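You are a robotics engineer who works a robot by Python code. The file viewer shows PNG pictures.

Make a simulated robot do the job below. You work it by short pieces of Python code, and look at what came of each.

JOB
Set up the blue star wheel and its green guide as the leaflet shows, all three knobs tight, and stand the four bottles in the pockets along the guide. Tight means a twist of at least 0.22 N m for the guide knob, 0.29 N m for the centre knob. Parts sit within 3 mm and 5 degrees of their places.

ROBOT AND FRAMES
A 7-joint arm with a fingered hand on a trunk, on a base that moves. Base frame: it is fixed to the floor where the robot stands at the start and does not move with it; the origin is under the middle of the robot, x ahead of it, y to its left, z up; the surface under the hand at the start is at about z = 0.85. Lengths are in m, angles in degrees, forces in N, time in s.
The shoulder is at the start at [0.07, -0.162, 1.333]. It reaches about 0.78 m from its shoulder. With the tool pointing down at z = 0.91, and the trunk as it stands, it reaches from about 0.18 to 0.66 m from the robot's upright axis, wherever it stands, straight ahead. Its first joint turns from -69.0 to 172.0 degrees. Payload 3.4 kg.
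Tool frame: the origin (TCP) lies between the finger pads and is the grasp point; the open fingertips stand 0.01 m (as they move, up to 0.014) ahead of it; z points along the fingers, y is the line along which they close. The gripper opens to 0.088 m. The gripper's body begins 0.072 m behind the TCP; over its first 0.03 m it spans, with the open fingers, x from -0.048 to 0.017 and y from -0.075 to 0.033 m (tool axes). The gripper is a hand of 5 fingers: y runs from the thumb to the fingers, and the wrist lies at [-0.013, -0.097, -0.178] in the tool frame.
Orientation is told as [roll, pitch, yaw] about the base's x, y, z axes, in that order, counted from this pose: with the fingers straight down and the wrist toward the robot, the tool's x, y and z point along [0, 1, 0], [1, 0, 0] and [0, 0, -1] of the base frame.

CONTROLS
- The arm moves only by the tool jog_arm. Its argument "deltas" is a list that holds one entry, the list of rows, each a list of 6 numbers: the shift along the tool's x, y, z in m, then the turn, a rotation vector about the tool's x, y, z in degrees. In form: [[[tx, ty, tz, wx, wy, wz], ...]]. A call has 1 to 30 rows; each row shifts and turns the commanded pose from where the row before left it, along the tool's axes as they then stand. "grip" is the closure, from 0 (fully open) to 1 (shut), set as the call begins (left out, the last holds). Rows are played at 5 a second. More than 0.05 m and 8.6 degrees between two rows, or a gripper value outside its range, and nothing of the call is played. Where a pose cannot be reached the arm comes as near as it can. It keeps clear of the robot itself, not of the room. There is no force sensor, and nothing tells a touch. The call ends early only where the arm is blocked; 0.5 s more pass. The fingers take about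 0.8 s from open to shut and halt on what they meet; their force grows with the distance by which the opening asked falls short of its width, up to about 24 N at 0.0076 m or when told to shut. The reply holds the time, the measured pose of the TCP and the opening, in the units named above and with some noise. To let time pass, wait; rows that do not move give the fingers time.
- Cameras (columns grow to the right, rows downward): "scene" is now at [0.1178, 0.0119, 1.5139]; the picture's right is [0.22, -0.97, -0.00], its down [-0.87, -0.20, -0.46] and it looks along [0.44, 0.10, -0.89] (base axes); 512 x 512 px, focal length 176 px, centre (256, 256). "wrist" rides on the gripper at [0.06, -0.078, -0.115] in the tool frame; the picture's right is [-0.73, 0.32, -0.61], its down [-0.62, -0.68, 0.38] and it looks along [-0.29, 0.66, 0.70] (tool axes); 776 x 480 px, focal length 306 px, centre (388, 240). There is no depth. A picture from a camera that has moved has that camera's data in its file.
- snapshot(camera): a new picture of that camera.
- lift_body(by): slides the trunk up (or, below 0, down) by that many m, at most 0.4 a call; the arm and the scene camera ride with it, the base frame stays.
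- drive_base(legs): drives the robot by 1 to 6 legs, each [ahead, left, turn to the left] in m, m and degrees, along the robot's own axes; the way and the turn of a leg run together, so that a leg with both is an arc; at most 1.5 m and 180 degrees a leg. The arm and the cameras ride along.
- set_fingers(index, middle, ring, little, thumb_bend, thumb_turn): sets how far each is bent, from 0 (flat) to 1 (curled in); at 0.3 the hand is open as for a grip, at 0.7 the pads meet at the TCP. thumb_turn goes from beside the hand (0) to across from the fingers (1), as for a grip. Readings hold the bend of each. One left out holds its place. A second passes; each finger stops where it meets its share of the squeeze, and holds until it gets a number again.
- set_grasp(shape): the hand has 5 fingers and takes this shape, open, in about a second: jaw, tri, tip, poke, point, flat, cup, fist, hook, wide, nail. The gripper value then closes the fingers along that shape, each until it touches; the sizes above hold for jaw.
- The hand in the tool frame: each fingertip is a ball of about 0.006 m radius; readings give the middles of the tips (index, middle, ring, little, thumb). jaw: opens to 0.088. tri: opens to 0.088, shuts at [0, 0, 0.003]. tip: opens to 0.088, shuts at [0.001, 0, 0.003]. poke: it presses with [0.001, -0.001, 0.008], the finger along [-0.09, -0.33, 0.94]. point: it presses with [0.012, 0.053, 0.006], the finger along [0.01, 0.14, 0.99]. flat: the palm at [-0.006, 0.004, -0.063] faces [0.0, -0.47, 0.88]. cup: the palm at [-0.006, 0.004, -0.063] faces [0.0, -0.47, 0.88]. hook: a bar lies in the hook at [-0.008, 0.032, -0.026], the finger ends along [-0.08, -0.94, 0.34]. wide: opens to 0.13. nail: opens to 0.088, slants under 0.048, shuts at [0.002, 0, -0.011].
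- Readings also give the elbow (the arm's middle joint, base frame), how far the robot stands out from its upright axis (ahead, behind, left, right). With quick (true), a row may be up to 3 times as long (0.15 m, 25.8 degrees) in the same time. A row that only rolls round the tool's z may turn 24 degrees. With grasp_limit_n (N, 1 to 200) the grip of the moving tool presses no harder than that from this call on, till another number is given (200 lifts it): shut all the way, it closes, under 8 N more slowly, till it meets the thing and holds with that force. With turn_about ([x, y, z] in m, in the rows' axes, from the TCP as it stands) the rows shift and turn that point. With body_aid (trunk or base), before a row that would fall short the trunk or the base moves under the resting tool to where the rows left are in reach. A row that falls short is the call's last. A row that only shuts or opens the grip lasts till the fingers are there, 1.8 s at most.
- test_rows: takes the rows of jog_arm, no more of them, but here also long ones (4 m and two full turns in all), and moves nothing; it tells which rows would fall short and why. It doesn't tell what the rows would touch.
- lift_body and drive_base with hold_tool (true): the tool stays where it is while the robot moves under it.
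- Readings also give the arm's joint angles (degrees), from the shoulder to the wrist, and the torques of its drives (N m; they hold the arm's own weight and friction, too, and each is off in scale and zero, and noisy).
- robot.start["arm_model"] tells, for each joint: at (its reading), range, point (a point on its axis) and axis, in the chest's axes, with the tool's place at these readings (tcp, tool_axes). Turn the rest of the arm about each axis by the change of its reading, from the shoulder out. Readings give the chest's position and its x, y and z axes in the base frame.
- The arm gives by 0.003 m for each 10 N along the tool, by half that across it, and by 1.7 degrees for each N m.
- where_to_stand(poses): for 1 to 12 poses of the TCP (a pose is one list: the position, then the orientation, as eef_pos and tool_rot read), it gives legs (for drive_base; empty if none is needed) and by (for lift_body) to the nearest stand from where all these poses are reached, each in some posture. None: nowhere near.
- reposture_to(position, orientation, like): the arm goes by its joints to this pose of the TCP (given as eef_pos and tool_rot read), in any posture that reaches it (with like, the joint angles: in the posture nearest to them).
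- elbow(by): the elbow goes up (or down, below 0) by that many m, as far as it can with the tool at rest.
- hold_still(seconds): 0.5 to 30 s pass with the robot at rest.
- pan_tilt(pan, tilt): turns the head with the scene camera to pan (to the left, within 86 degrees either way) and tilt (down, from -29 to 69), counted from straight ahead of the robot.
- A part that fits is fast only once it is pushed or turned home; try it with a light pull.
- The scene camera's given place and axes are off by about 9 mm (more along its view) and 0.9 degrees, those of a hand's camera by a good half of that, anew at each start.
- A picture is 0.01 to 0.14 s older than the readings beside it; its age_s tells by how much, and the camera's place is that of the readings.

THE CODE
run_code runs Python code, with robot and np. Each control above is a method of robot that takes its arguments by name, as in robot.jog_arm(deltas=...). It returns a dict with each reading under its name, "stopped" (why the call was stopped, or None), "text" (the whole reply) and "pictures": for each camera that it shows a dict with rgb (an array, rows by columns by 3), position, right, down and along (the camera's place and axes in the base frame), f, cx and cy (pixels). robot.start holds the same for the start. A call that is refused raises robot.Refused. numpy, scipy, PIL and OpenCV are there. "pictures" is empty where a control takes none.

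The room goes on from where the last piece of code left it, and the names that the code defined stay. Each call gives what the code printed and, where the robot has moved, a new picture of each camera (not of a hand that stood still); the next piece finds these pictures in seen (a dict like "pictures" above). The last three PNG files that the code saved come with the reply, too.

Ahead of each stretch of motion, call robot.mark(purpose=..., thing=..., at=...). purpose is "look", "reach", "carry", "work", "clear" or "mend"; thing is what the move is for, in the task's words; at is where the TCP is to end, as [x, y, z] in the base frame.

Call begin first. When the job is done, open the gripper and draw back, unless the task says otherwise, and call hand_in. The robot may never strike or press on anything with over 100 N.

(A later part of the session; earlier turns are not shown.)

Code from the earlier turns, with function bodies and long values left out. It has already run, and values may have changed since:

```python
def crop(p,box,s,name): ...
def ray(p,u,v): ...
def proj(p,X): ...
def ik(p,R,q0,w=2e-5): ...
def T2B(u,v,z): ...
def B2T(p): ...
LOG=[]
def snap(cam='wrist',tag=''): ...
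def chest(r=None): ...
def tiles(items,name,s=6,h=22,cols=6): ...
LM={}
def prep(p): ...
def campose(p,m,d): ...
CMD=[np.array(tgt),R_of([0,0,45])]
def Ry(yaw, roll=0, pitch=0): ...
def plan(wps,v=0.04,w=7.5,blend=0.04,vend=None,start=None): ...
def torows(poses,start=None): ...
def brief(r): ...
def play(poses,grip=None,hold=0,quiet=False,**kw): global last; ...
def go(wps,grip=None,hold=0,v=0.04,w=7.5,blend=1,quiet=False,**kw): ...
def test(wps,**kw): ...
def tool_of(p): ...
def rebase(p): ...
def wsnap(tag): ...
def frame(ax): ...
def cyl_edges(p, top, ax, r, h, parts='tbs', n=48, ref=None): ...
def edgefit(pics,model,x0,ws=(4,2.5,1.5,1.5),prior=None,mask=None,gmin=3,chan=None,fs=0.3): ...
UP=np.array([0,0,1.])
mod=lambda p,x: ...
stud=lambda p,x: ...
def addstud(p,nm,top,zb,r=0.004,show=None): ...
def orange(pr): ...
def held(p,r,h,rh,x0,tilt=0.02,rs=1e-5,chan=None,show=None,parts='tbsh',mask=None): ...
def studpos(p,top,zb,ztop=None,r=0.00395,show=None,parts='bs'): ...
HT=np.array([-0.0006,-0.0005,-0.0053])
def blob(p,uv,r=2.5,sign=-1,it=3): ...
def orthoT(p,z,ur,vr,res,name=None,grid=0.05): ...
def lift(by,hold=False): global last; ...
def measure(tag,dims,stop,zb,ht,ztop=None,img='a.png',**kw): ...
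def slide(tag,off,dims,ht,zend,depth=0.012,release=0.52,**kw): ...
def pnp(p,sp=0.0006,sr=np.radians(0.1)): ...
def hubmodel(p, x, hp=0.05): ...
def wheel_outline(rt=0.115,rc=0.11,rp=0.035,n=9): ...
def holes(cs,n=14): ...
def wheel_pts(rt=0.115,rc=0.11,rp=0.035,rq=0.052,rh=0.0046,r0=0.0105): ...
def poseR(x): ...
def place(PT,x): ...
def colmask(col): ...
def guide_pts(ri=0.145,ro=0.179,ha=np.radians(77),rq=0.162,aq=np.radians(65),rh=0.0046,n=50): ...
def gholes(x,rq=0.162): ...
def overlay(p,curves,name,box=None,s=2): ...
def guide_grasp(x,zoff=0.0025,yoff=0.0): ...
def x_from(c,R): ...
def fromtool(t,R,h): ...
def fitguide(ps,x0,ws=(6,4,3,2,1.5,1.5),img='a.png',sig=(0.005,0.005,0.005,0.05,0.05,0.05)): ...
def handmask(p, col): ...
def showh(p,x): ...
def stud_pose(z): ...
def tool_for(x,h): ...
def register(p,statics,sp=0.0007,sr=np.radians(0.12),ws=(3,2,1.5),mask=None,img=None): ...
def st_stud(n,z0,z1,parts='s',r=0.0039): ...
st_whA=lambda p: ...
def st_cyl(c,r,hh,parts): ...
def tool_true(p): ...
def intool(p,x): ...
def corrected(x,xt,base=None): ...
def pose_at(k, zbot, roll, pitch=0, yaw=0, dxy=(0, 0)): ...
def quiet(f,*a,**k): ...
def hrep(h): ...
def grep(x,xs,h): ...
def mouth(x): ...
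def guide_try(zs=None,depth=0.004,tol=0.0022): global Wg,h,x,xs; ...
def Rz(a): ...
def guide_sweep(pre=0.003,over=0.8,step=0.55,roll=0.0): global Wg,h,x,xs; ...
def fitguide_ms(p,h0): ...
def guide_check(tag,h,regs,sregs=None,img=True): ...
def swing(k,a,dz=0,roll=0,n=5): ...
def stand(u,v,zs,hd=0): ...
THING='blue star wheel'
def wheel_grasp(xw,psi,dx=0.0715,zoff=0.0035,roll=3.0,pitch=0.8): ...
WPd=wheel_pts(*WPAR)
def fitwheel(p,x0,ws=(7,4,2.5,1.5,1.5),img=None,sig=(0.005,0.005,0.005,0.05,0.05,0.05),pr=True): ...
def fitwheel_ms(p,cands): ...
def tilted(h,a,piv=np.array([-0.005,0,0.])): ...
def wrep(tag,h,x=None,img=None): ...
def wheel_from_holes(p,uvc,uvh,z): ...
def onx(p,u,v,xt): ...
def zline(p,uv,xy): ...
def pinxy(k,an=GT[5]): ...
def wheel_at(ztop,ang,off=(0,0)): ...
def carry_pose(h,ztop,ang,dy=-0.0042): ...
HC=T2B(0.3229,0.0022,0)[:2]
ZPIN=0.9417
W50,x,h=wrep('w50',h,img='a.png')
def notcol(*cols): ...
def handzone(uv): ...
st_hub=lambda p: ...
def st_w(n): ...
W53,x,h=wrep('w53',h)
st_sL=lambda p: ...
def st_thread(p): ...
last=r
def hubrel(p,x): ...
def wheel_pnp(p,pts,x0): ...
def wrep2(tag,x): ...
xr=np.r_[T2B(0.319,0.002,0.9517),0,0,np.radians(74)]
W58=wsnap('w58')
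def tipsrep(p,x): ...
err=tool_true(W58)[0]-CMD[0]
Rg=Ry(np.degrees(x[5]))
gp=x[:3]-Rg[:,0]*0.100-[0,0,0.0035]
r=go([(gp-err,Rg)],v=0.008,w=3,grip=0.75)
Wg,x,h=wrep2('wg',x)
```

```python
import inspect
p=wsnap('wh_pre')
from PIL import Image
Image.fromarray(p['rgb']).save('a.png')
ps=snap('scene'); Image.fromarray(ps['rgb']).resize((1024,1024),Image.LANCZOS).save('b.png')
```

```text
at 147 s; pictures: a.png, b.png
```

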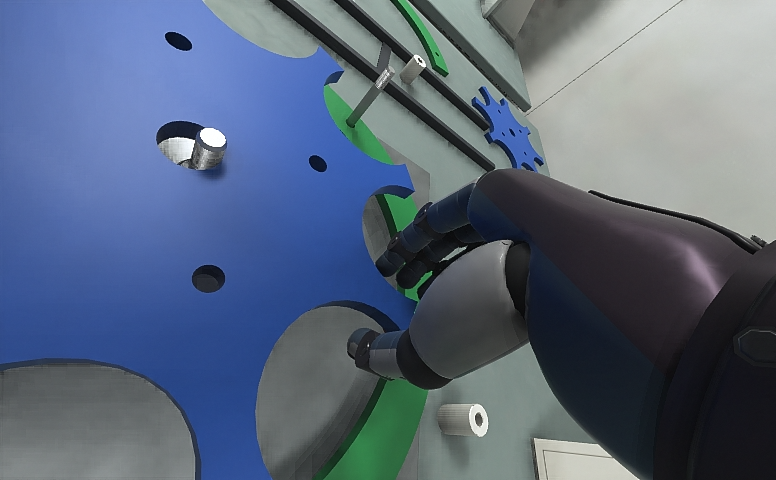

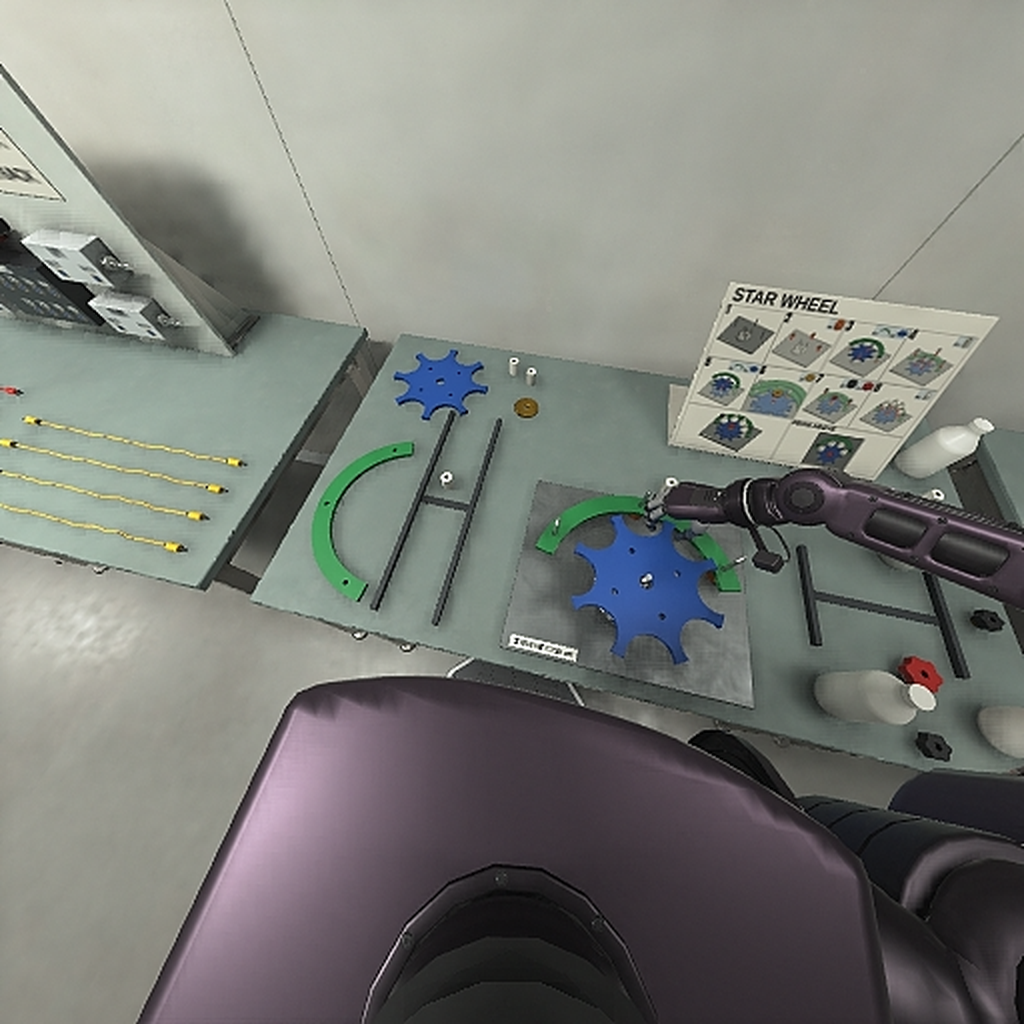

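```python
robot.mark(purpose='reach',thing='blue star wheel',at=list(CMD[0]))
last=robot.set_fingers(index=0.72,middle=0.72,thumb_bend=0.72);brief(last);print(last['bend'],last['fingertips'])
p,x,h=wrep2('whT1',x);tipsrep(p,x);print(B2T(x[:3]),np.degrees(x[3:]))
overlay(p,[proj(p,place(WPd,x)[0])],'a.png',s=1.5)
```

```text
t 148.7 stop None T [ 0.4123 -0.0244  0.9488] err mm [-1.6  1.1  1.2] rot [0.1, -0.2, 89.1] w 0.0078 q [86.2, 63.7, -116.8, 109.7, 106.1, -31.3, -45.1] tq [7.76, 0.05, 4.26, 1.31, 0.07, 0.47, 0.05]
[0.6, 0.61, 0.55, 0.55, 0.72, 1.0] [[0.0051, 0.0142, 0.0042], [-0.0103, 0.0151, 0.0047], [-0.0237, 0.0212, 0.0005], [-0.0365, 0.0254, -0.0101], [0.0003, -0.0077, 0.0029]]
wheel [0.3177 0.0044 0.9517] [ 0.08 -0.05 74.79] 112 82 0.2 sd [0.04 0.06 0.11] [0.07 0.06 0.03]
thread off [0.3 1.3] centre-hub [-5.4  0.9 -0. ] in tool [99.6  1.2 -2.5] normal [0.2 0.1]
pins in holes [[9.4, 6.1, -0.1], [-11.0, 3.4, -0.0], [-8.3, -17.1, 0.1], [12.2, -14.3, 0.0]]
tips in wheel frame [[13.1, -94.5, -7.1], [13.8, -109.9, -7.6], [19.8, -123.4, -3.5], [23.8, -136.3, 7.1], [-8.8, -99.0, -5.8]]
[0.3174517  0.0030573  0.95169835] [ 0.07693532 -0.04539207 74.79038857]
at 149 s; pictures: scene, wrist, a.png
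```

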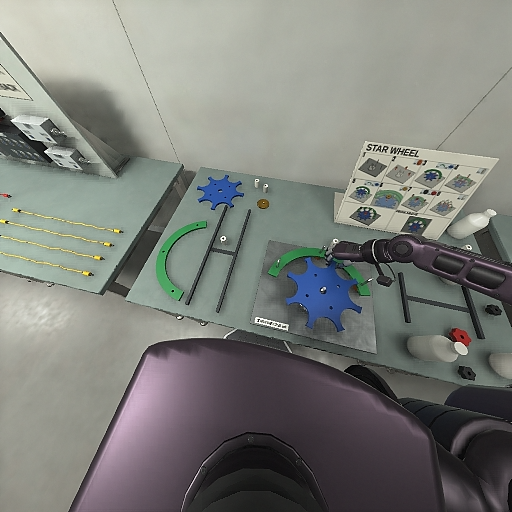

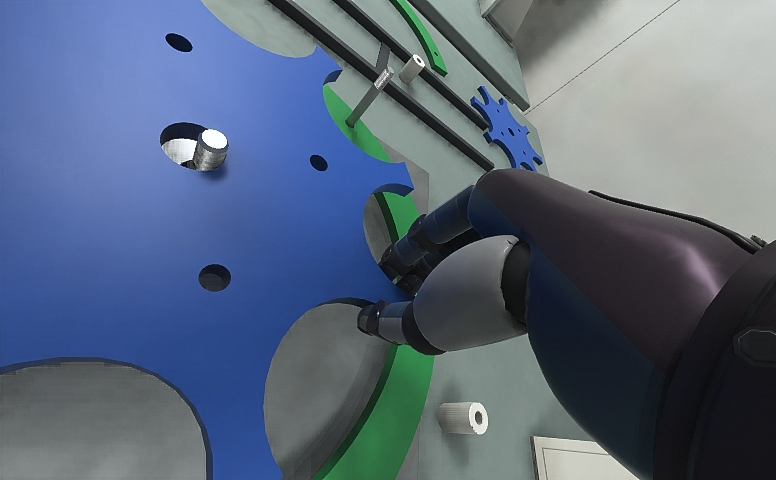

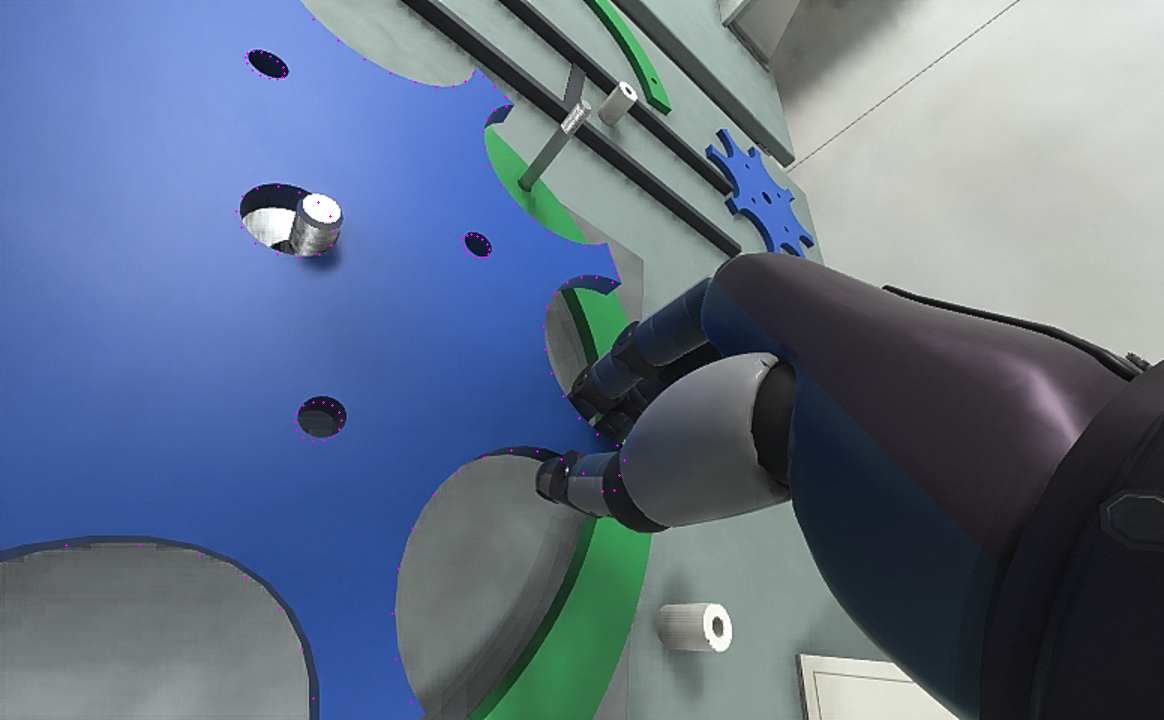

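```python
def wmove(x,xt,n,hold=0,flat=True):
    b=(CMD[0].copy(),CMD[1].copy());P=[]
    x=x.copy();xt=xt.copy()
    if flat: xt[3:5]=x[3:5]
    for j in range(1,n+1):
        f=j/n;f=f*f*(3-2*f)*0.5+f*0.5
        P.append(corrected(x,x+(xt-x)*f,b))
    return play(P,hold=hold)
xt=np.r_[HC,x[2],0,0,np.radians(90.96-3.5)]
print(B2T(corrected(x,xt)[0]))
robot.mark(purpose='work',thing='blue star wheel',at=list(corrected(x,xt)[0]))
wmove(x,xt,7)
p,x,h=wrep2('whT2',xt);tipsrep(p,x);print(B2T(x[:3]),np.degrees(x[3:]))
overlay(p,[proj(p,place(WPd,x)[0])],'a.png',s=1.5)
```

```text
[ 0.42330929 -0.00457534  0.94760687]
t 150.4 stop None T [ 0.4214 -0.0028  0.9497] err mm [-1.9  1.8  2. ] rot [0.2, 0.0, 101.7] w 0.0079 q [83.2, 57.8, -111.5, 103.8, 114.5, -39.4, -60.1] tq [7.94, 0.48, 4.69, 0.86, 0.26, 0.23, -0.03]
wheel [0.3233 0.0017 0.9527] [ 0.01 -0.17 89.14] 108 81 0.24 sd [0.04 0.05 0.1 ] [0.08 0.06 0.03]
thread off [-0.3  1.5] centre-hub [ 0.7 -2.   1. ] in tool [99.1 -1.4 -2.5] normal [0.3 0.1]
pins in holes [[3.2, 1.9, -1.1], [0.9, 2.0, -0.9], [0.8, -0.4, -0.9], [3.1, -0.5, -1.1]]
tips in wheel frame [[13.1, -94.2, -7.2], [14.1, -109.0, -8.1], [18.8, -123.2, -3.6], [22.5, -136.3, 6.9], [-9.2, -99.5, -6.0]]
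[0.32357663 0.00021502 0.95267194] [ 0.00932519 -0.1681843  89.13949427]
at 150 s; pictures: scene, wrist, a.png
```

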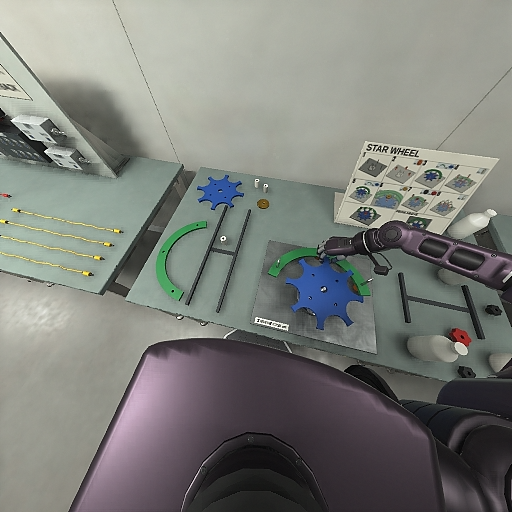

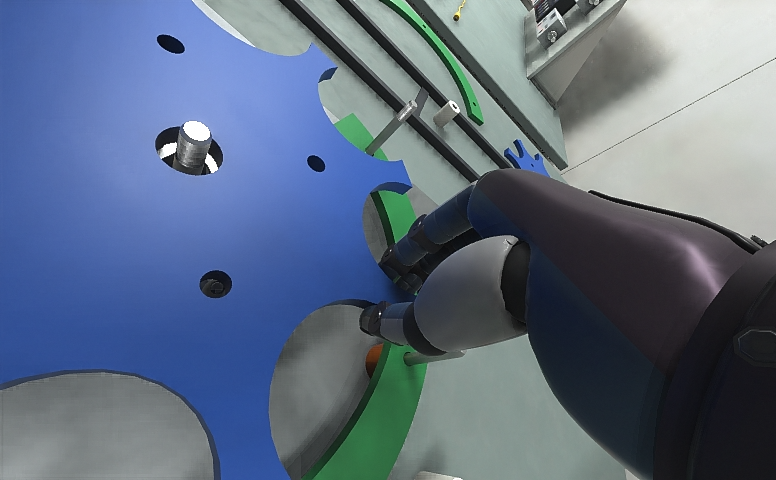

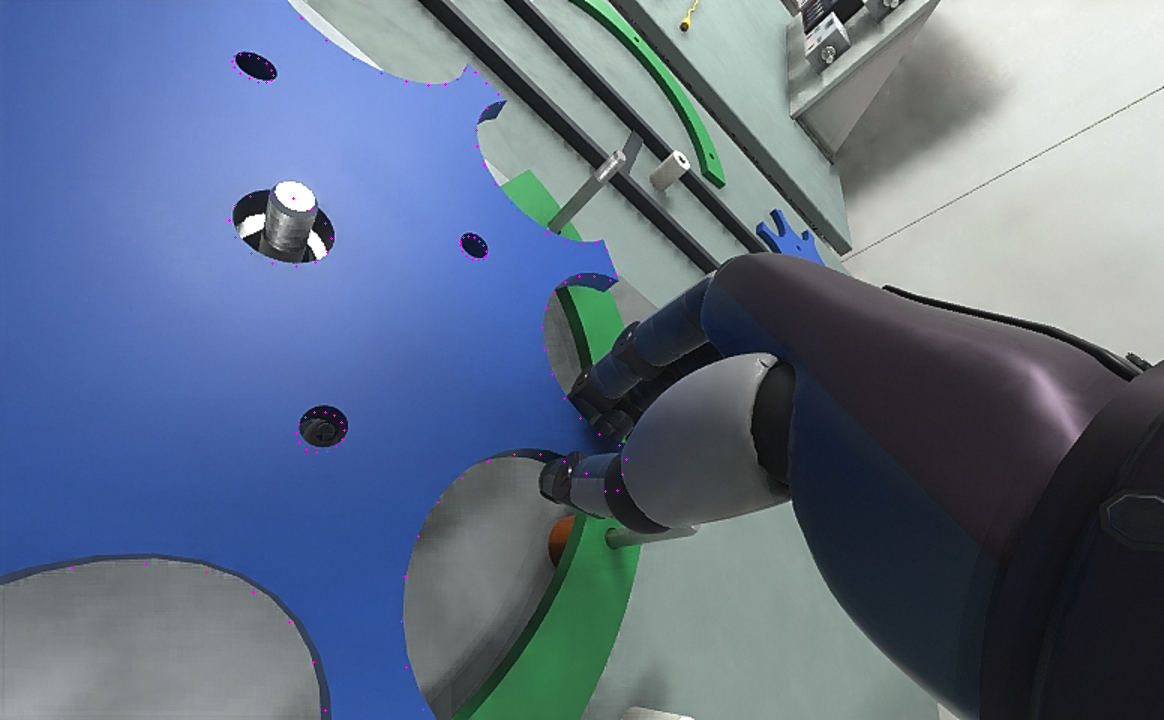

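```python
xt=np.r_[HC,x[2]-0.0015,0,0,np.radians(90.96)]
robot.mark(purpose='work',thing='blue star wheel',at=list(corrected(x,xt)[0]))
wmove(x,xt,3)
p,x,h=wrep2('whT3',xt);tipsrep(p,x);print(B2T(x[:3]),np.degrees(x[3:]))
crop(p,(100,0,420,360),3,'a.png')
```

```text
t 151.3 stop None T [0.4214 0.0006 0.9451] err mm [-1.3 -0.  -1.1] rot [0.1, -0.3, 103.6] w 0.0078 q [82.3, 56.9, -110.9, 103.1, 115.1, -39.9, -62.3] tq [9.98, 1.15, 6.54, 0.85, 0.38, 0.89, -0.03]
wheel [0.3221 0.0006 0.9422] [-1.21 -2.02 91.22] 55 31 0.33 sd [0.06 0.09 0.18] [0.17 0.11 0.06]
thread off [ 0.4 -0.8] centre-hub [-1.2 -0.8 -9.5] in tool [99.7 -2.3  3.2] normal [2.  1.5]
pins in holes [[0.7, -1.4, 9.0], [1.0, -1.3, 11.6], [0.9, -1.0, 10.0], [0.6, -1.1, 7.4]]
tips in wheel frame [[12.5, -96.0, -4.8], [12.5, -110.4, -5.3], [17.0, -124.8, -1.2], [20.3, -138.1, 9.1], [-10.9, -99.2, -3.1]]
[0.32170873 0.00141524 0.9421693 ] [-1.20828124 -2.02004884 91.21558292]
at 151 s; pictures: scene, wrist, a.png
```

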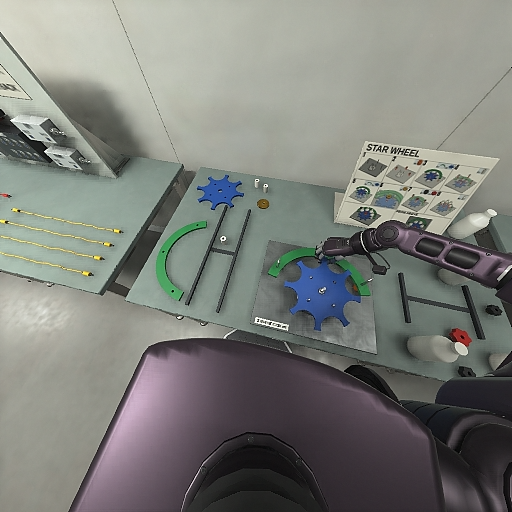

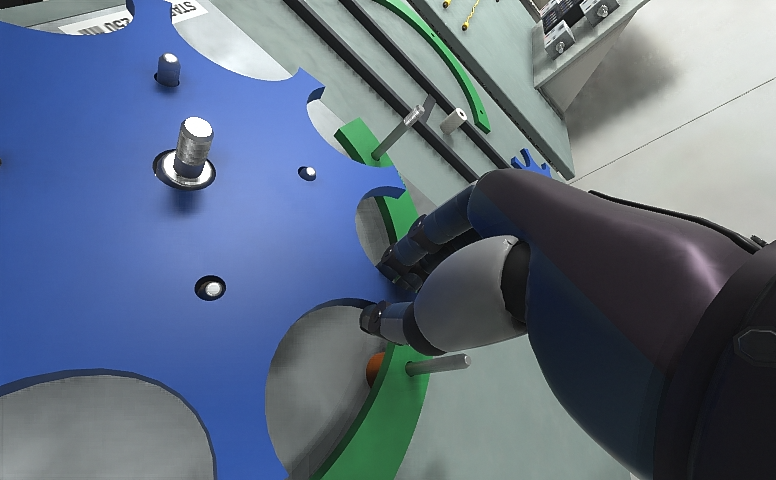

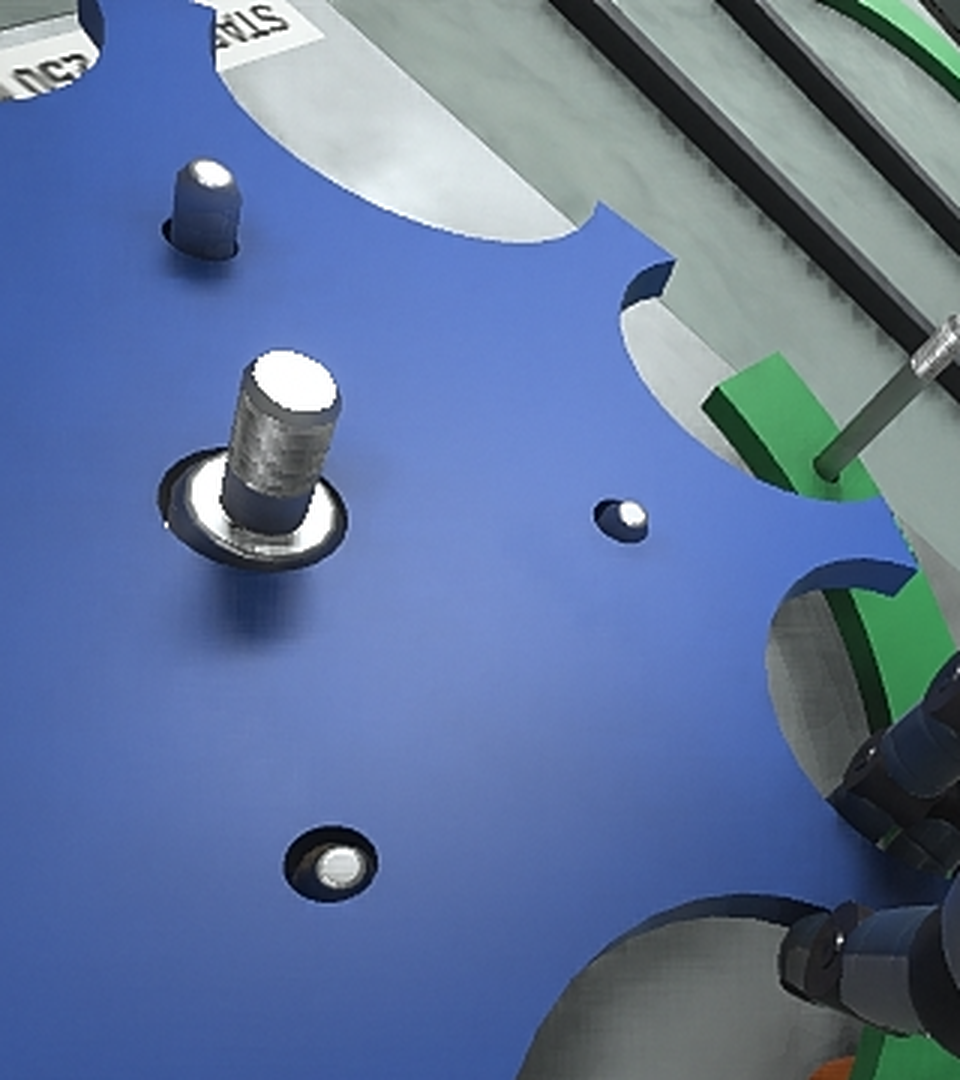

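```python
pe=CMD[0].copy();pe[2]=0.8900
robot.mark(purpose='carry',thing='blue star wheel',at=list(pe))
go([(CMD[0]-[0,0,0.024],None)],v=0.007)
xt=x.copy();xt[2]-=0.024
p,x,h=wrep2('whT4',xt);tipsrep(p,x);print(B2T(x[:3]),np.degrees(x[3:]))
```

```text
t 152.5 stop None T [0.4216 0.0013 0.9232] err mm [-1.1  0.7  1. ] rot [0.0, -0.5, 103.5] w 0.0075 q [78.5, 55.6, -110.3, 100.4, 115.1, -38.1, -64.8] tq [9.18, 0.88, 5.43, 0.52, 0.17, 0.64, -0.05]
wheel [0.3221 0.0028 0.9142] [-1.84 -6.56 91.  ] 108 81 0.19 sd [0.04 0.05 0.09] [0.07 0.05 0.03]
thread off [-0.2  0.4] centre-hub [ -0.6   0.3 -37.5] in tool [99.6 -1.3  8.7] normal [6.5 2.2]
pins in holes [[-1.1, -3.6, 34.3], [-1.2, -3.9, 42.6], [-1.3, -3.7, 40.1], [-1.2, -3.4, 31.8]]
tips in wheel frame [[11.7, -95.3, -6.7], [13.0, -109.5, -8.0], [17.5, -124.1, -4.9], [20.7, -138.2, 4.3], [-10.5, -98.5, -5.4]]
[0.32234178 0.00248137 0.91421738] [-1.84056035 -6.5606445  91.00302212]
at 153 s; pictures: scene, wrist
```

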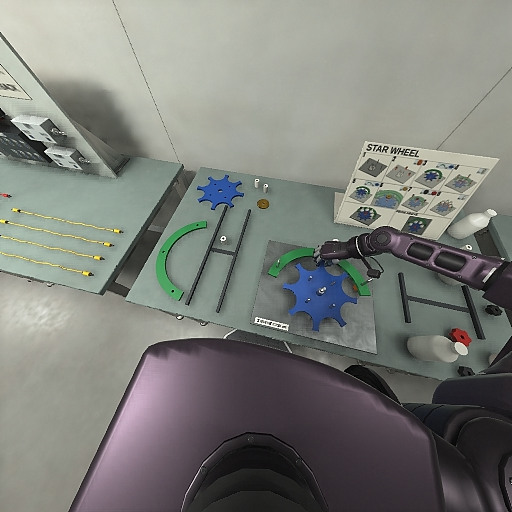

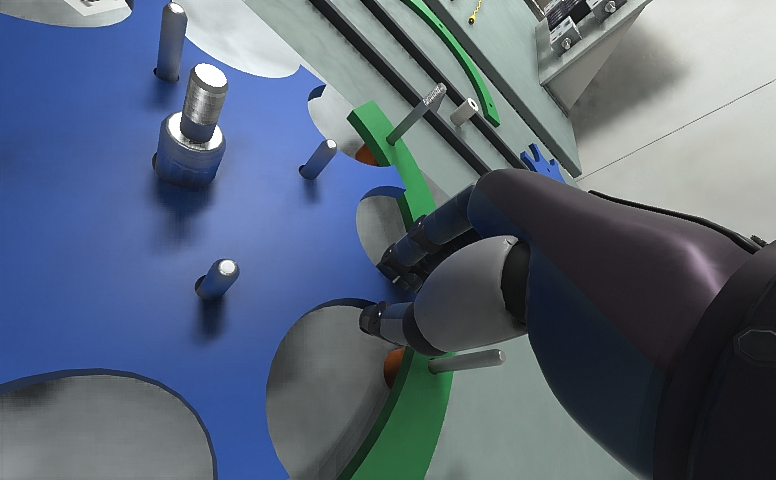

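```python
go([(pe,None)],v=0.008)
xt=np.r_[HC,0.893,0,0,np.radians(90.96)]
p,x,h=wrep2('whT5',xt);tipsrep(p,x);print(B2T(x[:3]),np.degrees(x[3:]))
```

```text
t 154.2 stop None T [0.4225 0.0013 0.8905] err mm [-0.2  0.7  0.5] rot [0.0, -0.5, 103.4] w 0.0076 q [74.5, 53.0, -111.3, 95.9, 117.3, -35.0, -69.8] tq [9.52, 2.09, 4.55, 1.63, 0.24, 0.14, 0.01]
wheel [0.3236 0.0027 0.8929] [ 0.11 -0.14 91.19] 90 67 0.22 sd [0.05 0.06 0.12] [0.07 0.08 0.04]
numpy/_core/fromnumeric.py:3860: RuntimeWarning: Mean of empty slice.
  return _methods._mean(a, axis=axis, dtype=dtype,
numpy/_core/_methods.py:144: RuntimeWarning: invalid value encountered in scalar divide
  ret = ret.dtype.type(ret / rcount)
thread off [0. 0.] centre-hub [  0.7   0.5 -58.8] in tool [99.1 -1.7 -2.4] normal [0.1 0.3]
pins in holes [[-0.4, 0.4, 58.6], [-0.1, 0.5, 58.8], [-0.3, 0.8, 58.9], [-0.6, 0.7, 58.8]]
tips in wheel frame [[11.3, -95.2, -7.6], [12.4, -109.5, -7.4], [17.0, -123.7, -2.9], [20.5, -136.7, 7.7], [-10.4, -99.5, -5.4]]
[0.32362393 0.00267065 0.89293196] [ 0.111747   -0.13779834 91.19065328]
at 154 s; pictures: scene, wrist
```

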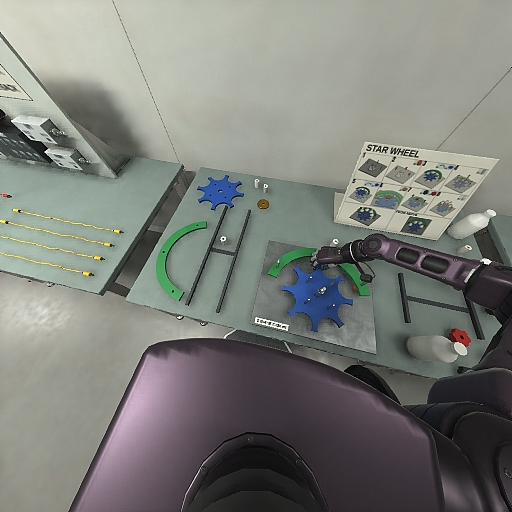

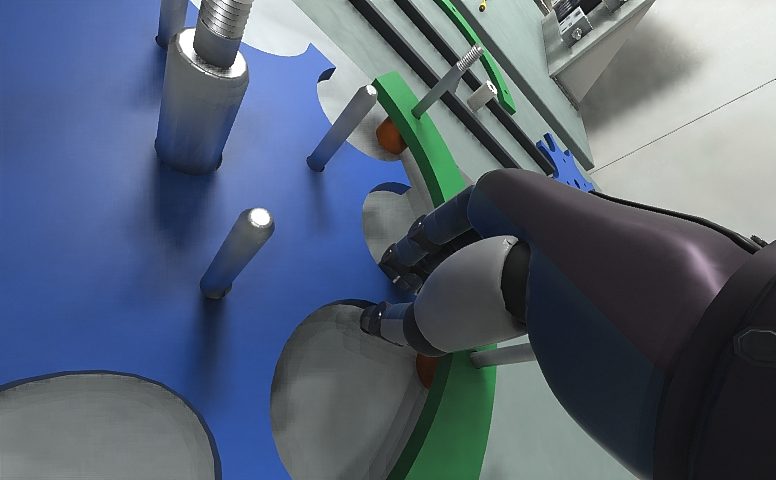

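```python
for q in LOG:
    if q['cam']=='wrist': print(q['tag'],q['grip_width'],np.round(np.array(q['fingertips'])*1e3).astype(int).tolist())
print(HT,LM.keys())
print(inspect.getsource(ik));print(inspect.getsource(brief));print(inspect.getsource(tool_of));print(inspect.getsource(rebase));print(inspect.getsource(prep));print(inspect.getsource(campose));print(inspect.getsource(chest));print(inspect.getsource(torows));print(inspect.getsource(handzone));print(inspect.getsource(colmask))
print([(j['range']) for j in robot.start['arm_model']['joints']] if 'joints' in robot.start['arm_model'] else robot.start['arm_model'])
```

```text
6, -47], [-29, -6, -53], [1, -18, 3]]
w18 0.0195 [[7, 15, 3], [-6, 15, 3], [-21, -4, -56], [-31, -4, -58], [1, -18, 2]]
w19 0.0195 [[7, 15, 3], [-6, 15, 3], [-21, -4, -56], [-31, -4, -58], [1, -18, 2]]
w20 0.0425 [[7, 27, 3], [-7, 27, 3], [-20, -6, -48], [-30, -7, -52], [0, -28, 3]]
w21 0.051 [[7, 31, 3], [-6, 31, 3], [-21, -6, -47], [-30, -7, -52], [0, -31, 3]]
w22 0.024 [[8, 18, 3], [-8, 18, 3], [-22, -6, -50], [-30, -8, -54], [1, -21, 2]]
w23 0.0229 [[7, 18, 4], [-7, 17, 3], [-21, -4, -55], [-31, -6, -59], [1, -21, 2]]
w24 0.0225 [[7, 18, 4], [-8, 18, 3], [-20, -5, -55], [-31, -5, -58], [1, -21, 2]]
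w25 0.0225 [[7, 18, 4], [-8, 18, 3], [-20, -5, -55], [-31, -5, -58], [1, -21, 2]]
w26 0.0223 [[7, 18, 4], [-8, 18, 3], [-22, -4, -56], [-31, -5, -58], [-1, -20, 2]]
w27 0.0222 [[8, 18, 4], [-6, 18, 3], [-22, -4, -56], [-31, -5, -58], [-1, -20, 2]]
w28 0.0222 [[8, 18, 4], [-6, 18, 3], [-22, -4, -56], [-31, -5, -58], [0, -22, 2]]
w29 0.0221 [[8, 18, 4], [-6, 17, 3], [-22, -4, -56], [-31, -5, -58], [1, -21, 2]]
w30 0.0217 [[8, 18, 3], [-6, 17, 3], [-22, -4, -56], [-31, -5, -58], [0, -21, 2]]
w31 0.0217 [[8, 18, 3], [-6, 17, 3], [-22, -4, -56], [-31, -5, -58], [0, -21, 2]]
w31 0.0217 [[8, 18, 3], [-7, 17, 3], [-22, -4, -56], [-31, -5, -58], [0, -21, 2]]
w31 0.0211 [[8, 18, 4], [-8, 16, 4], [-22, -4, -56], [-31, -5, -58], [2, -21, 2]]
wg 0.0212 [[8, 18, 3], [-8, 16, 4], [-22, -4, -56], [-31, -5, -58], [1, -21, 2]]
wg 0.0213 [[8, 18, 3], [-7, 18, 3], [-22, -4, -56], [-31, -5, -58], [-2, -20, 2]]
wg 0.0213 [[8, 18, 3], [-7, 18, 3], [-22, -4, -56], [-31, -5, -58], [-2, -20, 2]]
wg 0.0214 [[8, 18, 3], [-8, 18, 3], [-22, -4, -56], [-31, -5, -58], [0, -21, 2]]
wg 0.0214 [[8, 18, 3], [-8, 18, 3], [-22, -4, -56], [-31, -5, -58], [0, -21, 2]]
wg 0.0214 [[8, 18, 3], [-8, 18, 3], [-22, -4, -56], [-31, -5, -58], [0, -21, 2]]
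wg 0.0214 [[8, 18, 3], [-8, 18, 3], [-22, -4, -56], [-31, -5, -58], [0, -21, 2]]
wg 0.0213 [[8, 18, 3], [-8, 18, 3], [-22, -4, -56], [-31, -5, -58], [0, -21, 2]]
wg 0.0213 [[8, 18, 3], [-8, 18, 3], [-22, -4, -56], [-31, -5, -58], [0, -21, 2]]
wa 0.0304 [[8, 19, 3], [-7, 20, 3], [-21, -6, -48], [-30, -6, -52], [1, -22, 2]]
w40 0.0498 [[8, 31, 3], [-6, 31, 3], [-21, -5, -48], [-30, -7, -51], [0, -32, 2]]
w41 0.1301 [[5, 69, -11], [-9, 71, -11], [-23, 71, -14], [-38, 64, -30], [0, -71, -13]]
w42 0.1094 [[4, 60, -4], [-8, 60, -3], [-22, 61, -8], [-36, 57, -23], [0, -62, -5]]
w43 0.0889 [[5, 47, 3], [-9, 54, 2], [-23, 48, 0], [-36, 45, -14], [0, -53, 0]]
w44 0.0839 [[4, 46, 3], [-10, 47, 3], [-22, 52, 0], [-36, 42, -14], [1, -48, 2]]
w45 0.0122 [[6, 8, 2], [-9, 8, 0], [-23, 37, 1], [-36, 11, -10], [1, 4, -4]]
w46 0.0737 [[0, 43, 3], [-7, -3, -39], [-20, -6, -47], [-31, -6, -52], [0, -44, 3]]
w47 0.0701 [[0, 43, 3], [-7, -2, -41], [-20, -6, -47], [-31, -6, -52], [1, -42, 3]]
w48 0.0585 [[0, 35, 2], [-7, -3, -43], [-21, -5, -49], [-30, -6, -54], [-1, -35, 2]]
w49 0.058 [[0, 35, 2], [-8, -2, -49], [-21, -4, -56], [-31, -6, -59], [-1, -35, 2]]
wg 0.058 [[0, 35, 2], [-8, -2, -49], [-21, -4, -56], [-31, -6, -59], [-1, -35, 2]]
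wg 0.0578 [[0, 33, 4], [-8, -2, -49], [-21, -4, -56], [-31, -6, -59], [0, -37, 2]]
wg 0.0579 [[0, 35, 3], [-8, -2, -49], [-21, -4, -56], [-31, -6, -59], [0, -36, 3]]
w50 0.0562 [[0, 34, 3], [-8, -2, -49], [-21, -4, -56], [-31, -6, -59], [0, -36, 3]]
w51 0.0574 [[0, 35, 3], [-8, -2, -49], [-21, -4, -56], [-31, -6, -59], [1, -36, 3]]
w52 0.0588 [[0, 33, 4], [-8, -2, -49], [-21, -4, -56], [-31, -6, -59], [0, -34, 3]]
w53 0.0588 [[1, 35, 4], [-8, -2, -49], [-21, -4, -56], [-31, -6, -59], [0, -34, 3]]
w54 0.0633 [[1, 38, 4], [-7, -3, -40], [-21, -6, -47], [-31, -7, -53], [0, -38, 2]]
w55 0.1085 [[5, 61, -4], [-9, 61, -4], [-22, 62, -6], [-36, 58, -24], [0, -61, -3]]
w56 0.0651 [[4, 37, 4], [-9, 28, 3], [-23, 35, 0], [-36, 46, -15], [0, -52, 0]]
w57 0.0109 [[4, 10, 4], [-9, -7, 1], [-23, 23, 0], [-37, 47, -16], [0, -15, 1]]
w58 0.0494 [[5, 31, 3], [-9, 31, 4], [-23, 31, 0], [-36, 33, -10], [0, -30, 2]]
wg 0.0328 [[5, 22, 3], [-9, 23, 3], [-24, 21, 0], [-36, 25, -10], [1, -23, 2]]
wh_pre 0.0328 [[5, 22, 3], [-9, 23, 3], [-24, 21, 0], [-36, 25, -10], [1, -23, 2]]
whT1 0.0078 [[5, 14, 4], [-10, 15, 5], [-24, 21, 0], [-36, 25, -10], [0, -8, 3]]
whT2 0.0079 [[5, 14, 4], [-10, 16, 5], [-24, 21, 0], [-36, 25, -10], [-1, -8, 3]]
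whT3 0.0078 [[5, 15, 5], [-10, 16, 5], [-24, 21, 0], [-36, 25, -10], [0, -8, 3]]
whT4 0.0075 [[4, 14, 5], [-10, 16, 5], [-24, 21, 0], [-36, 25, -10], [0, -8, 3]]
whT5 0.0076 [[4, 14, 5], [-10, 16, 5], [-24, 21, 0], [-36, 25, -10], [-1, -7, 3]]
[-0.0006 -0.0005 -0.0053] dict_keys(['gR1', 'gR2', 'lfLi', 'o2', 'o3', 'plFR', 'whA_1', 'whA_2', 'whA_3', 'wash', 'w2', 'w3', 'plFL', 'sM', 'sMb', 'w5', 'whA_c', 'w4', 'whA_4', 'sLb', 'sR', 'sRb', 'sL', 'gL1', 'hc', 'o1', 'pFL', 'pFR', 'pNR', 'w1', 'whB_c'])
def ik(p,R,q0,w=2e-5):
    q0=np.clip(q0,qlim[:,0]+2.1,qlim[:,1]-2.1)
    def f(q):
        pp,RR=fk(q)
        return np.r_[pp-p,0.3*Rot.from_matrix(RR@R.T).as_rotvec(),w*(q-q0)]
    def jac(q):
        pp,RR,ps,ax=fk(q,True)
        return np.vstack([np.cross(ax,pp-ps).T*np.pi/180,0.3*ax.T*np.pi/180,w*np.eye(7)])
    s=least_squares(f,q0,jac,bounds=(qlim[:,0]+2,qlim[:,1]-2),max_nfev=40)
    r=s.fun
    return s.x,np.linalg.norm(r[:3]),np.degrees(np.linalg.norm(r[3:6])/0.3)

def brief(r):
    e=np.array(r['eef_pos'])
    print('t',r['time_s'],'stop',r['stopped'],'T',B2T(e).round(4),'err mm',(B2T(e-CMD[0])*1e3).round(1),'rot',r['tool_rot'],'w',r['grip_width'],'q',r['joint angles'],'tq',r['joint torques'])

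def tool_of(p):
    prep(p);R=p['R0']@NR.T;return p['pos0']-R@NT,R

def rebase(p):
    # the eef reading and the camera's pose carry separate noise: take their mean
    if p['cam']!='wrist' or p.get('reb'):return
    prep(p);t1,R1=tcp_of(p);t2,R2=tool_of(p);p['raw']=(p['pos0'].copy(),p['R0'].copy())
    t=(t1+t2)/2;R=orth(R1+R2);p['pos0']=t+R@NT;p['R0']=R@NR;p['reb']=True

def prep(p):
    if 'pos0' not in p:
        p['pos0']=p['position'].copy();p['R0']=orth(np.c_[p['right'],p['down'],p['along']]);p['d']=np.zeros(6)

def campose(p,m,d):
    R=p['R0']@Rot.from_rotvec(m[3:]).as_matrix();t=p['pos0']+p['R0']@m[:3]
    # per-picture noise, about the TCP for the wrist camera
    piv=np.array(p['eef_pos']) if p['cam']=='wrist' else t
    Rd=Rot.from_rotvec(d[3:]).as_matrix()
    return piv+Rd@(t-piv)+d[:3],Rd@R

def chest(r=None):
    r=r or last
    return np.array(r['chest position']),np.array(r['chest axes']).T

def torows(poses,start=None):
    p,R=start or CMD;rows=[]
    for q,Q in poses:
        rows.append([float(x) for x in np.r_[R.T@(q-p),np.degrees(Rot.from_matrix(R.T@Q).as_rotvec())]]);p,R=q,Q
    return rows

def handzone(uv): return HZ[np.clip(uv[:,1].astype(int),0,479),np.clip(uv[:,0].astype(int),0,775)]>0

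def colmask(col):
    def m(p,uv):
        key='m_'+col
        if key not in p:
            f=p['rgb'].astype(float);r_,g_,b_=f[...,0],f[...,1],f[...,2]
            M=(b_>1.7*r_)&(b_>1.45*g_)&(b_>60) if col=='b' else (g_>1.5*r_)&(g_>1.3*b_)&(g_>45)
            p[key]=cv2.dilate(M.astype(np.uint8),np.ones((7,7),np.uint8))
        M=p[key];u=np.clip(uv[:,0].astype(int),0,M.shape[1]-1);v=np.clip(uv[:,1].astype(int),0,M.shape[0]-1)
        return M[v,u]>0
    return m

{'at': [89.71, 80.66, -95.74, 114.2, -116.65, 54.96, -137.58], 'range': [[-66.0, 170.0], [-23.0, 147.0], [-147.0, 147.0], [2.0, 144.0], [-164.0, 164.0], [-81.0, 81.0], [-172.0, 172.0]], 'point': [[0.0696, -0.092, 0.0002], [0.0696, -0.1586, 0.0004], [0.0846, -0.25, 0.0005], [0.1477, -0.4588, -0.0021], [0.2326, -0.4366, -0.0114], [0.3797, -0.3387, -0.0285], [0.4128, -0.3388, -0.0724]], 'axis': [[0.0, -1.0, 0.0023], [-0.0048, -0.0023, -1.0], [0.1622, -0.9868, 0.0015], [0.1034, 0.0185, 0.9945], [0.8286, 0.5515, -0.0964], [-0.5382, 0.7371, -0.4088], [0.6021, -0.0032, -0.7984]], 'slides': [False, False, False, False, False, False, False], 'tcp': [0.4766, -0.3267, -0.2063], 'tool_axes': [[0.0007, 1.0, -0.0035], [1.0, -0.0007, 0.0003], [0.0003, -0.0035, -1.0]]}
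at 154 s; pictures: none, as the robot has not moved
```

```python
WD=(0.0108,0.0345,0.00455)
def V(p,dz): return np.array(p)+[0,0,dz]
def atz(p,z): return np.r_[p[:2],z]
for n in('w1','w4','w5'): print(n,B2T(LM[n]).round(4))
R=Ry(72);g=V(LM['w4'],-0.0075)
wps=[(atz(CMD[0],0.965),None,0.025),(atz(0.6*g+0.4*CMD[0],0.975),Ry(78)),(atz(g,0.93),R),(g,R,0.015)]
test(wps)
robot.mark(purpose='clear',thing='blue star wheel',at=list(wps[0][0]))
last=robot.set_grasp(shape='tri')
THING='white spacer'
robot.mark(purpose='reach',thing=THING,at=list(g))
P=plan(wps)
play(P[:3],quiet=True) if False else None
play(P,grip=0.42)
p=wsnap('w4g');it=[];c,ax=held(p,*WD,LM['w4'],show=it);tiles(it,'a.png',h=60,s=5)
```

```text
w1 [0.4617 0.3799 0.8835]
w4 [ 0.5576 -0.0536  0.8833]
w5 [ 0.5489 -0.1362  0.8837]
every row is in reach
fingertips at the last pose, as now bent (base frame): [[0.547, 0.107, 0.872], [0.562, 0.109, 0.872], [0.575, 0.114, 0.877], [0.588, 0.116, 0.887], [0.552, 0.085, 0.874]]
t 159.1 stop None T [ 0.5557 -0.053   0.8758] err mm [-1.9  0.6  0. ] rot [-0.2, -0.2, 87.1] w 0.0504 q [69.2, 38.8, -100.9, 53.1, 134.1, -47.3, -82.6] tq [11.91, 1.82, 3.82, 0.35, 0.27, 0.14, 0.06]
w4g top [ 0.5557 -0.0535  0.8837] bot [ 0.5562 -0.0532  0.8492] tilt [-0.9 -0.5] tool [ 0.1 -1.1 -8. ] 178 0.2 [0.11 0.12 0.19]
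at 159 s; pictures: scene, wrist, a.png
```

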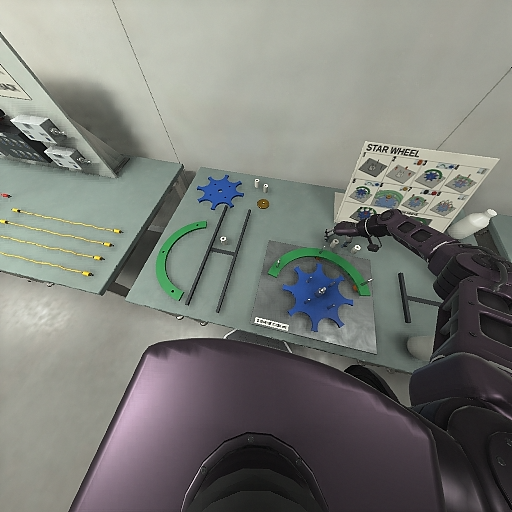

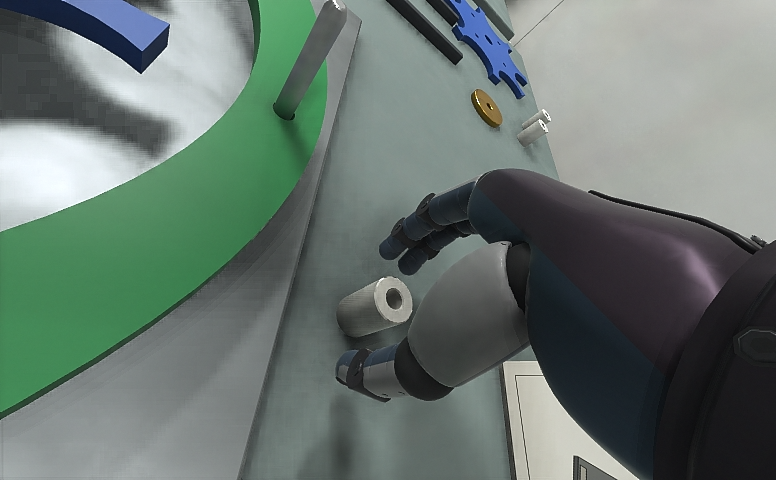

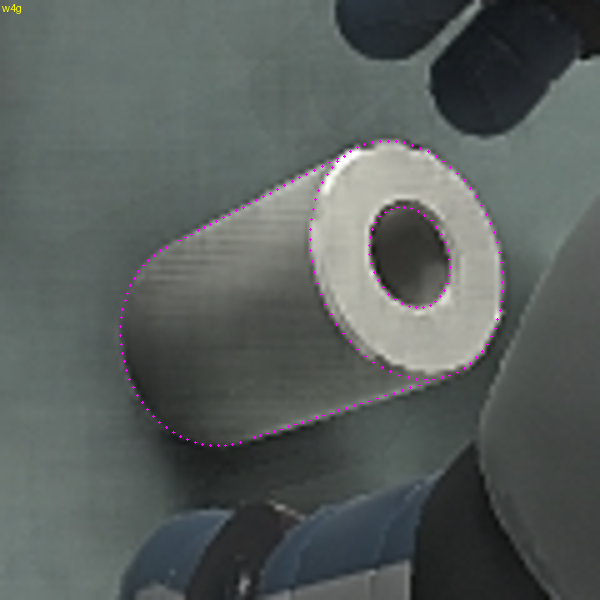

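```python
m=lambda p,x:cyl_edges(p,np.r_[x[0],x[1],0.8497+x[3]],UP,x[2],x[3],'tbsh',n=72,ref=x[4])
for h0 in(0.0345,0.0355,0.036):
    xx,i=edgefit(p,m,np.r_[c[:2],0.0108,h0,0.0046],ws=(3,2,1.5,1.5));print(B2T(np.r_[xx[:2],0]).round(4),(xx[2:]*1e3).round(2),i['n'],i['med'])
tiles([(p,proj(p,c-[0,0,0.017]),[proj(p,m(p,xx)[0])],'')],'a.png',h=50,s=8)
```

```text
[ 0.5561 -0.0533  0.    ] [10.97 33.39  4.54] 175 0.1
[ 0.5561 -0.0533  0.    ] [10.98 33.38  4.54] 175 0.1
[ 0.5561 -0.0533  0.    ] [10.97 33.39  4.54] 175 0.1
at 159 s; pictures: a.png
```

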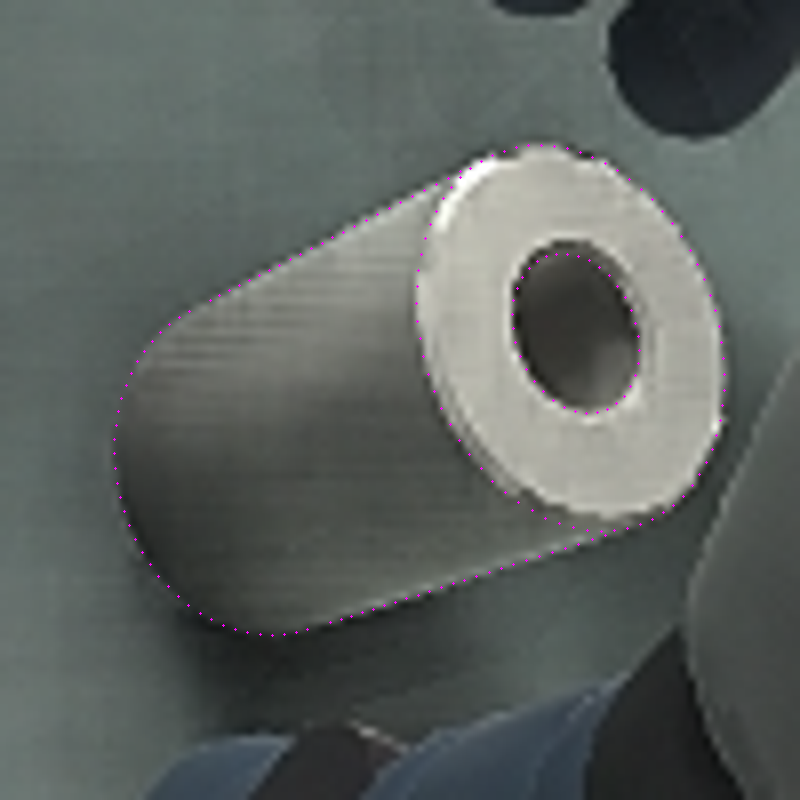

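```python
WD=(0.01097,0.0333,0.0046);HW=np.array([0.0,-0.0008,-0.0075])
def hover_for(top,R,ht,gap=0.004,L=0.0337): return np.array(top)+[0,0,gap+L]-R@ht
def wmeas(tag,top,zb=0.893,ztop=None,ht=None,img='a.png',parts='bs'):
    p=wsnap(tag);it=[];t,R=tool_of(p);ht=HW if ht is None else ht
    c,ax=held(p,*WD,t+R@ht,show=it,parts='tbs',mask=lambda p,uv:np.ones(len(uv),bool))
    s=studpos(p,top,zb,ztop or top[2]-0.012,show=it,parts=parts)
    off=s-(c-ax*0.0337);print('off mm',(B2T(off)*1e3).round(2),'stud vs model',(B2T(s-top)*1e3).round(1));tiles(it,img,h=56,s=5)
    return off,p,R.T@(c-t)
top=np.r_[pinxy(3),ZPIN];print(B2T(top))
play([],grip=1,hold=1,grasp_limit_n=10)
R=Ry(68);hv=hover_for(top,R,HW)
robot.mark(purpose='carry',thing=THING,at=list(hv))
go([(atz(CMD[0],0.915),None,0.02),(atz(0.8*CMD[0]+0.2*hv,0.978),None),(atz(0.15*CMD[0]+0.85*hv,0.985),R),(hv,R,0.015)])
off,p,ht=wmeas('w4h',top)
```

```text
[ 0.36021125 -0.03387604  0.9417    ]
t 161.0 stop None T [ 0.5567 -0.0537  0.877 ] err mm [-0.9 -0.1  1.2] rot [-0.2, -0.2, 87.2] w 0.0117 q [69.2, 38.9, -100.9, 53.2, 134.0, -47.3, -82.6] tq [11.17, 1.98, 3.81, 0.14, 0.3, 0.13, 0.02]
t 164.4 stop None T [ 0.3588 -0.0325  0.9735] err mm [-1.7  0.7  1.6] rot [0.0, -0.1, 83.2] w 0.0117 q [92.0, 74.4, -121.7, 125.6, 87.5, -30.6, -24.1] tq [5.52, 0.02, 4.39, 1.13, 0.16, 0.48, 0.0]
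w4h top [ 0.361  -0.0353  0.9809] bot [ 0.3606 -0.0357  0.9476] tilt [0.8 0.7] tool [-2.1 -1.3 -7.6] 133 0.11 [0.12 0.14 0.21]
w4h stud [ 0.3601 -0.0349  0.893 ] 66 0.1
off mm [-0.48  0.88 -5.5 ] stud vs model [-0.1 -1.   0. ]
at 164 s; pictures: scene, wrist, a.png
```

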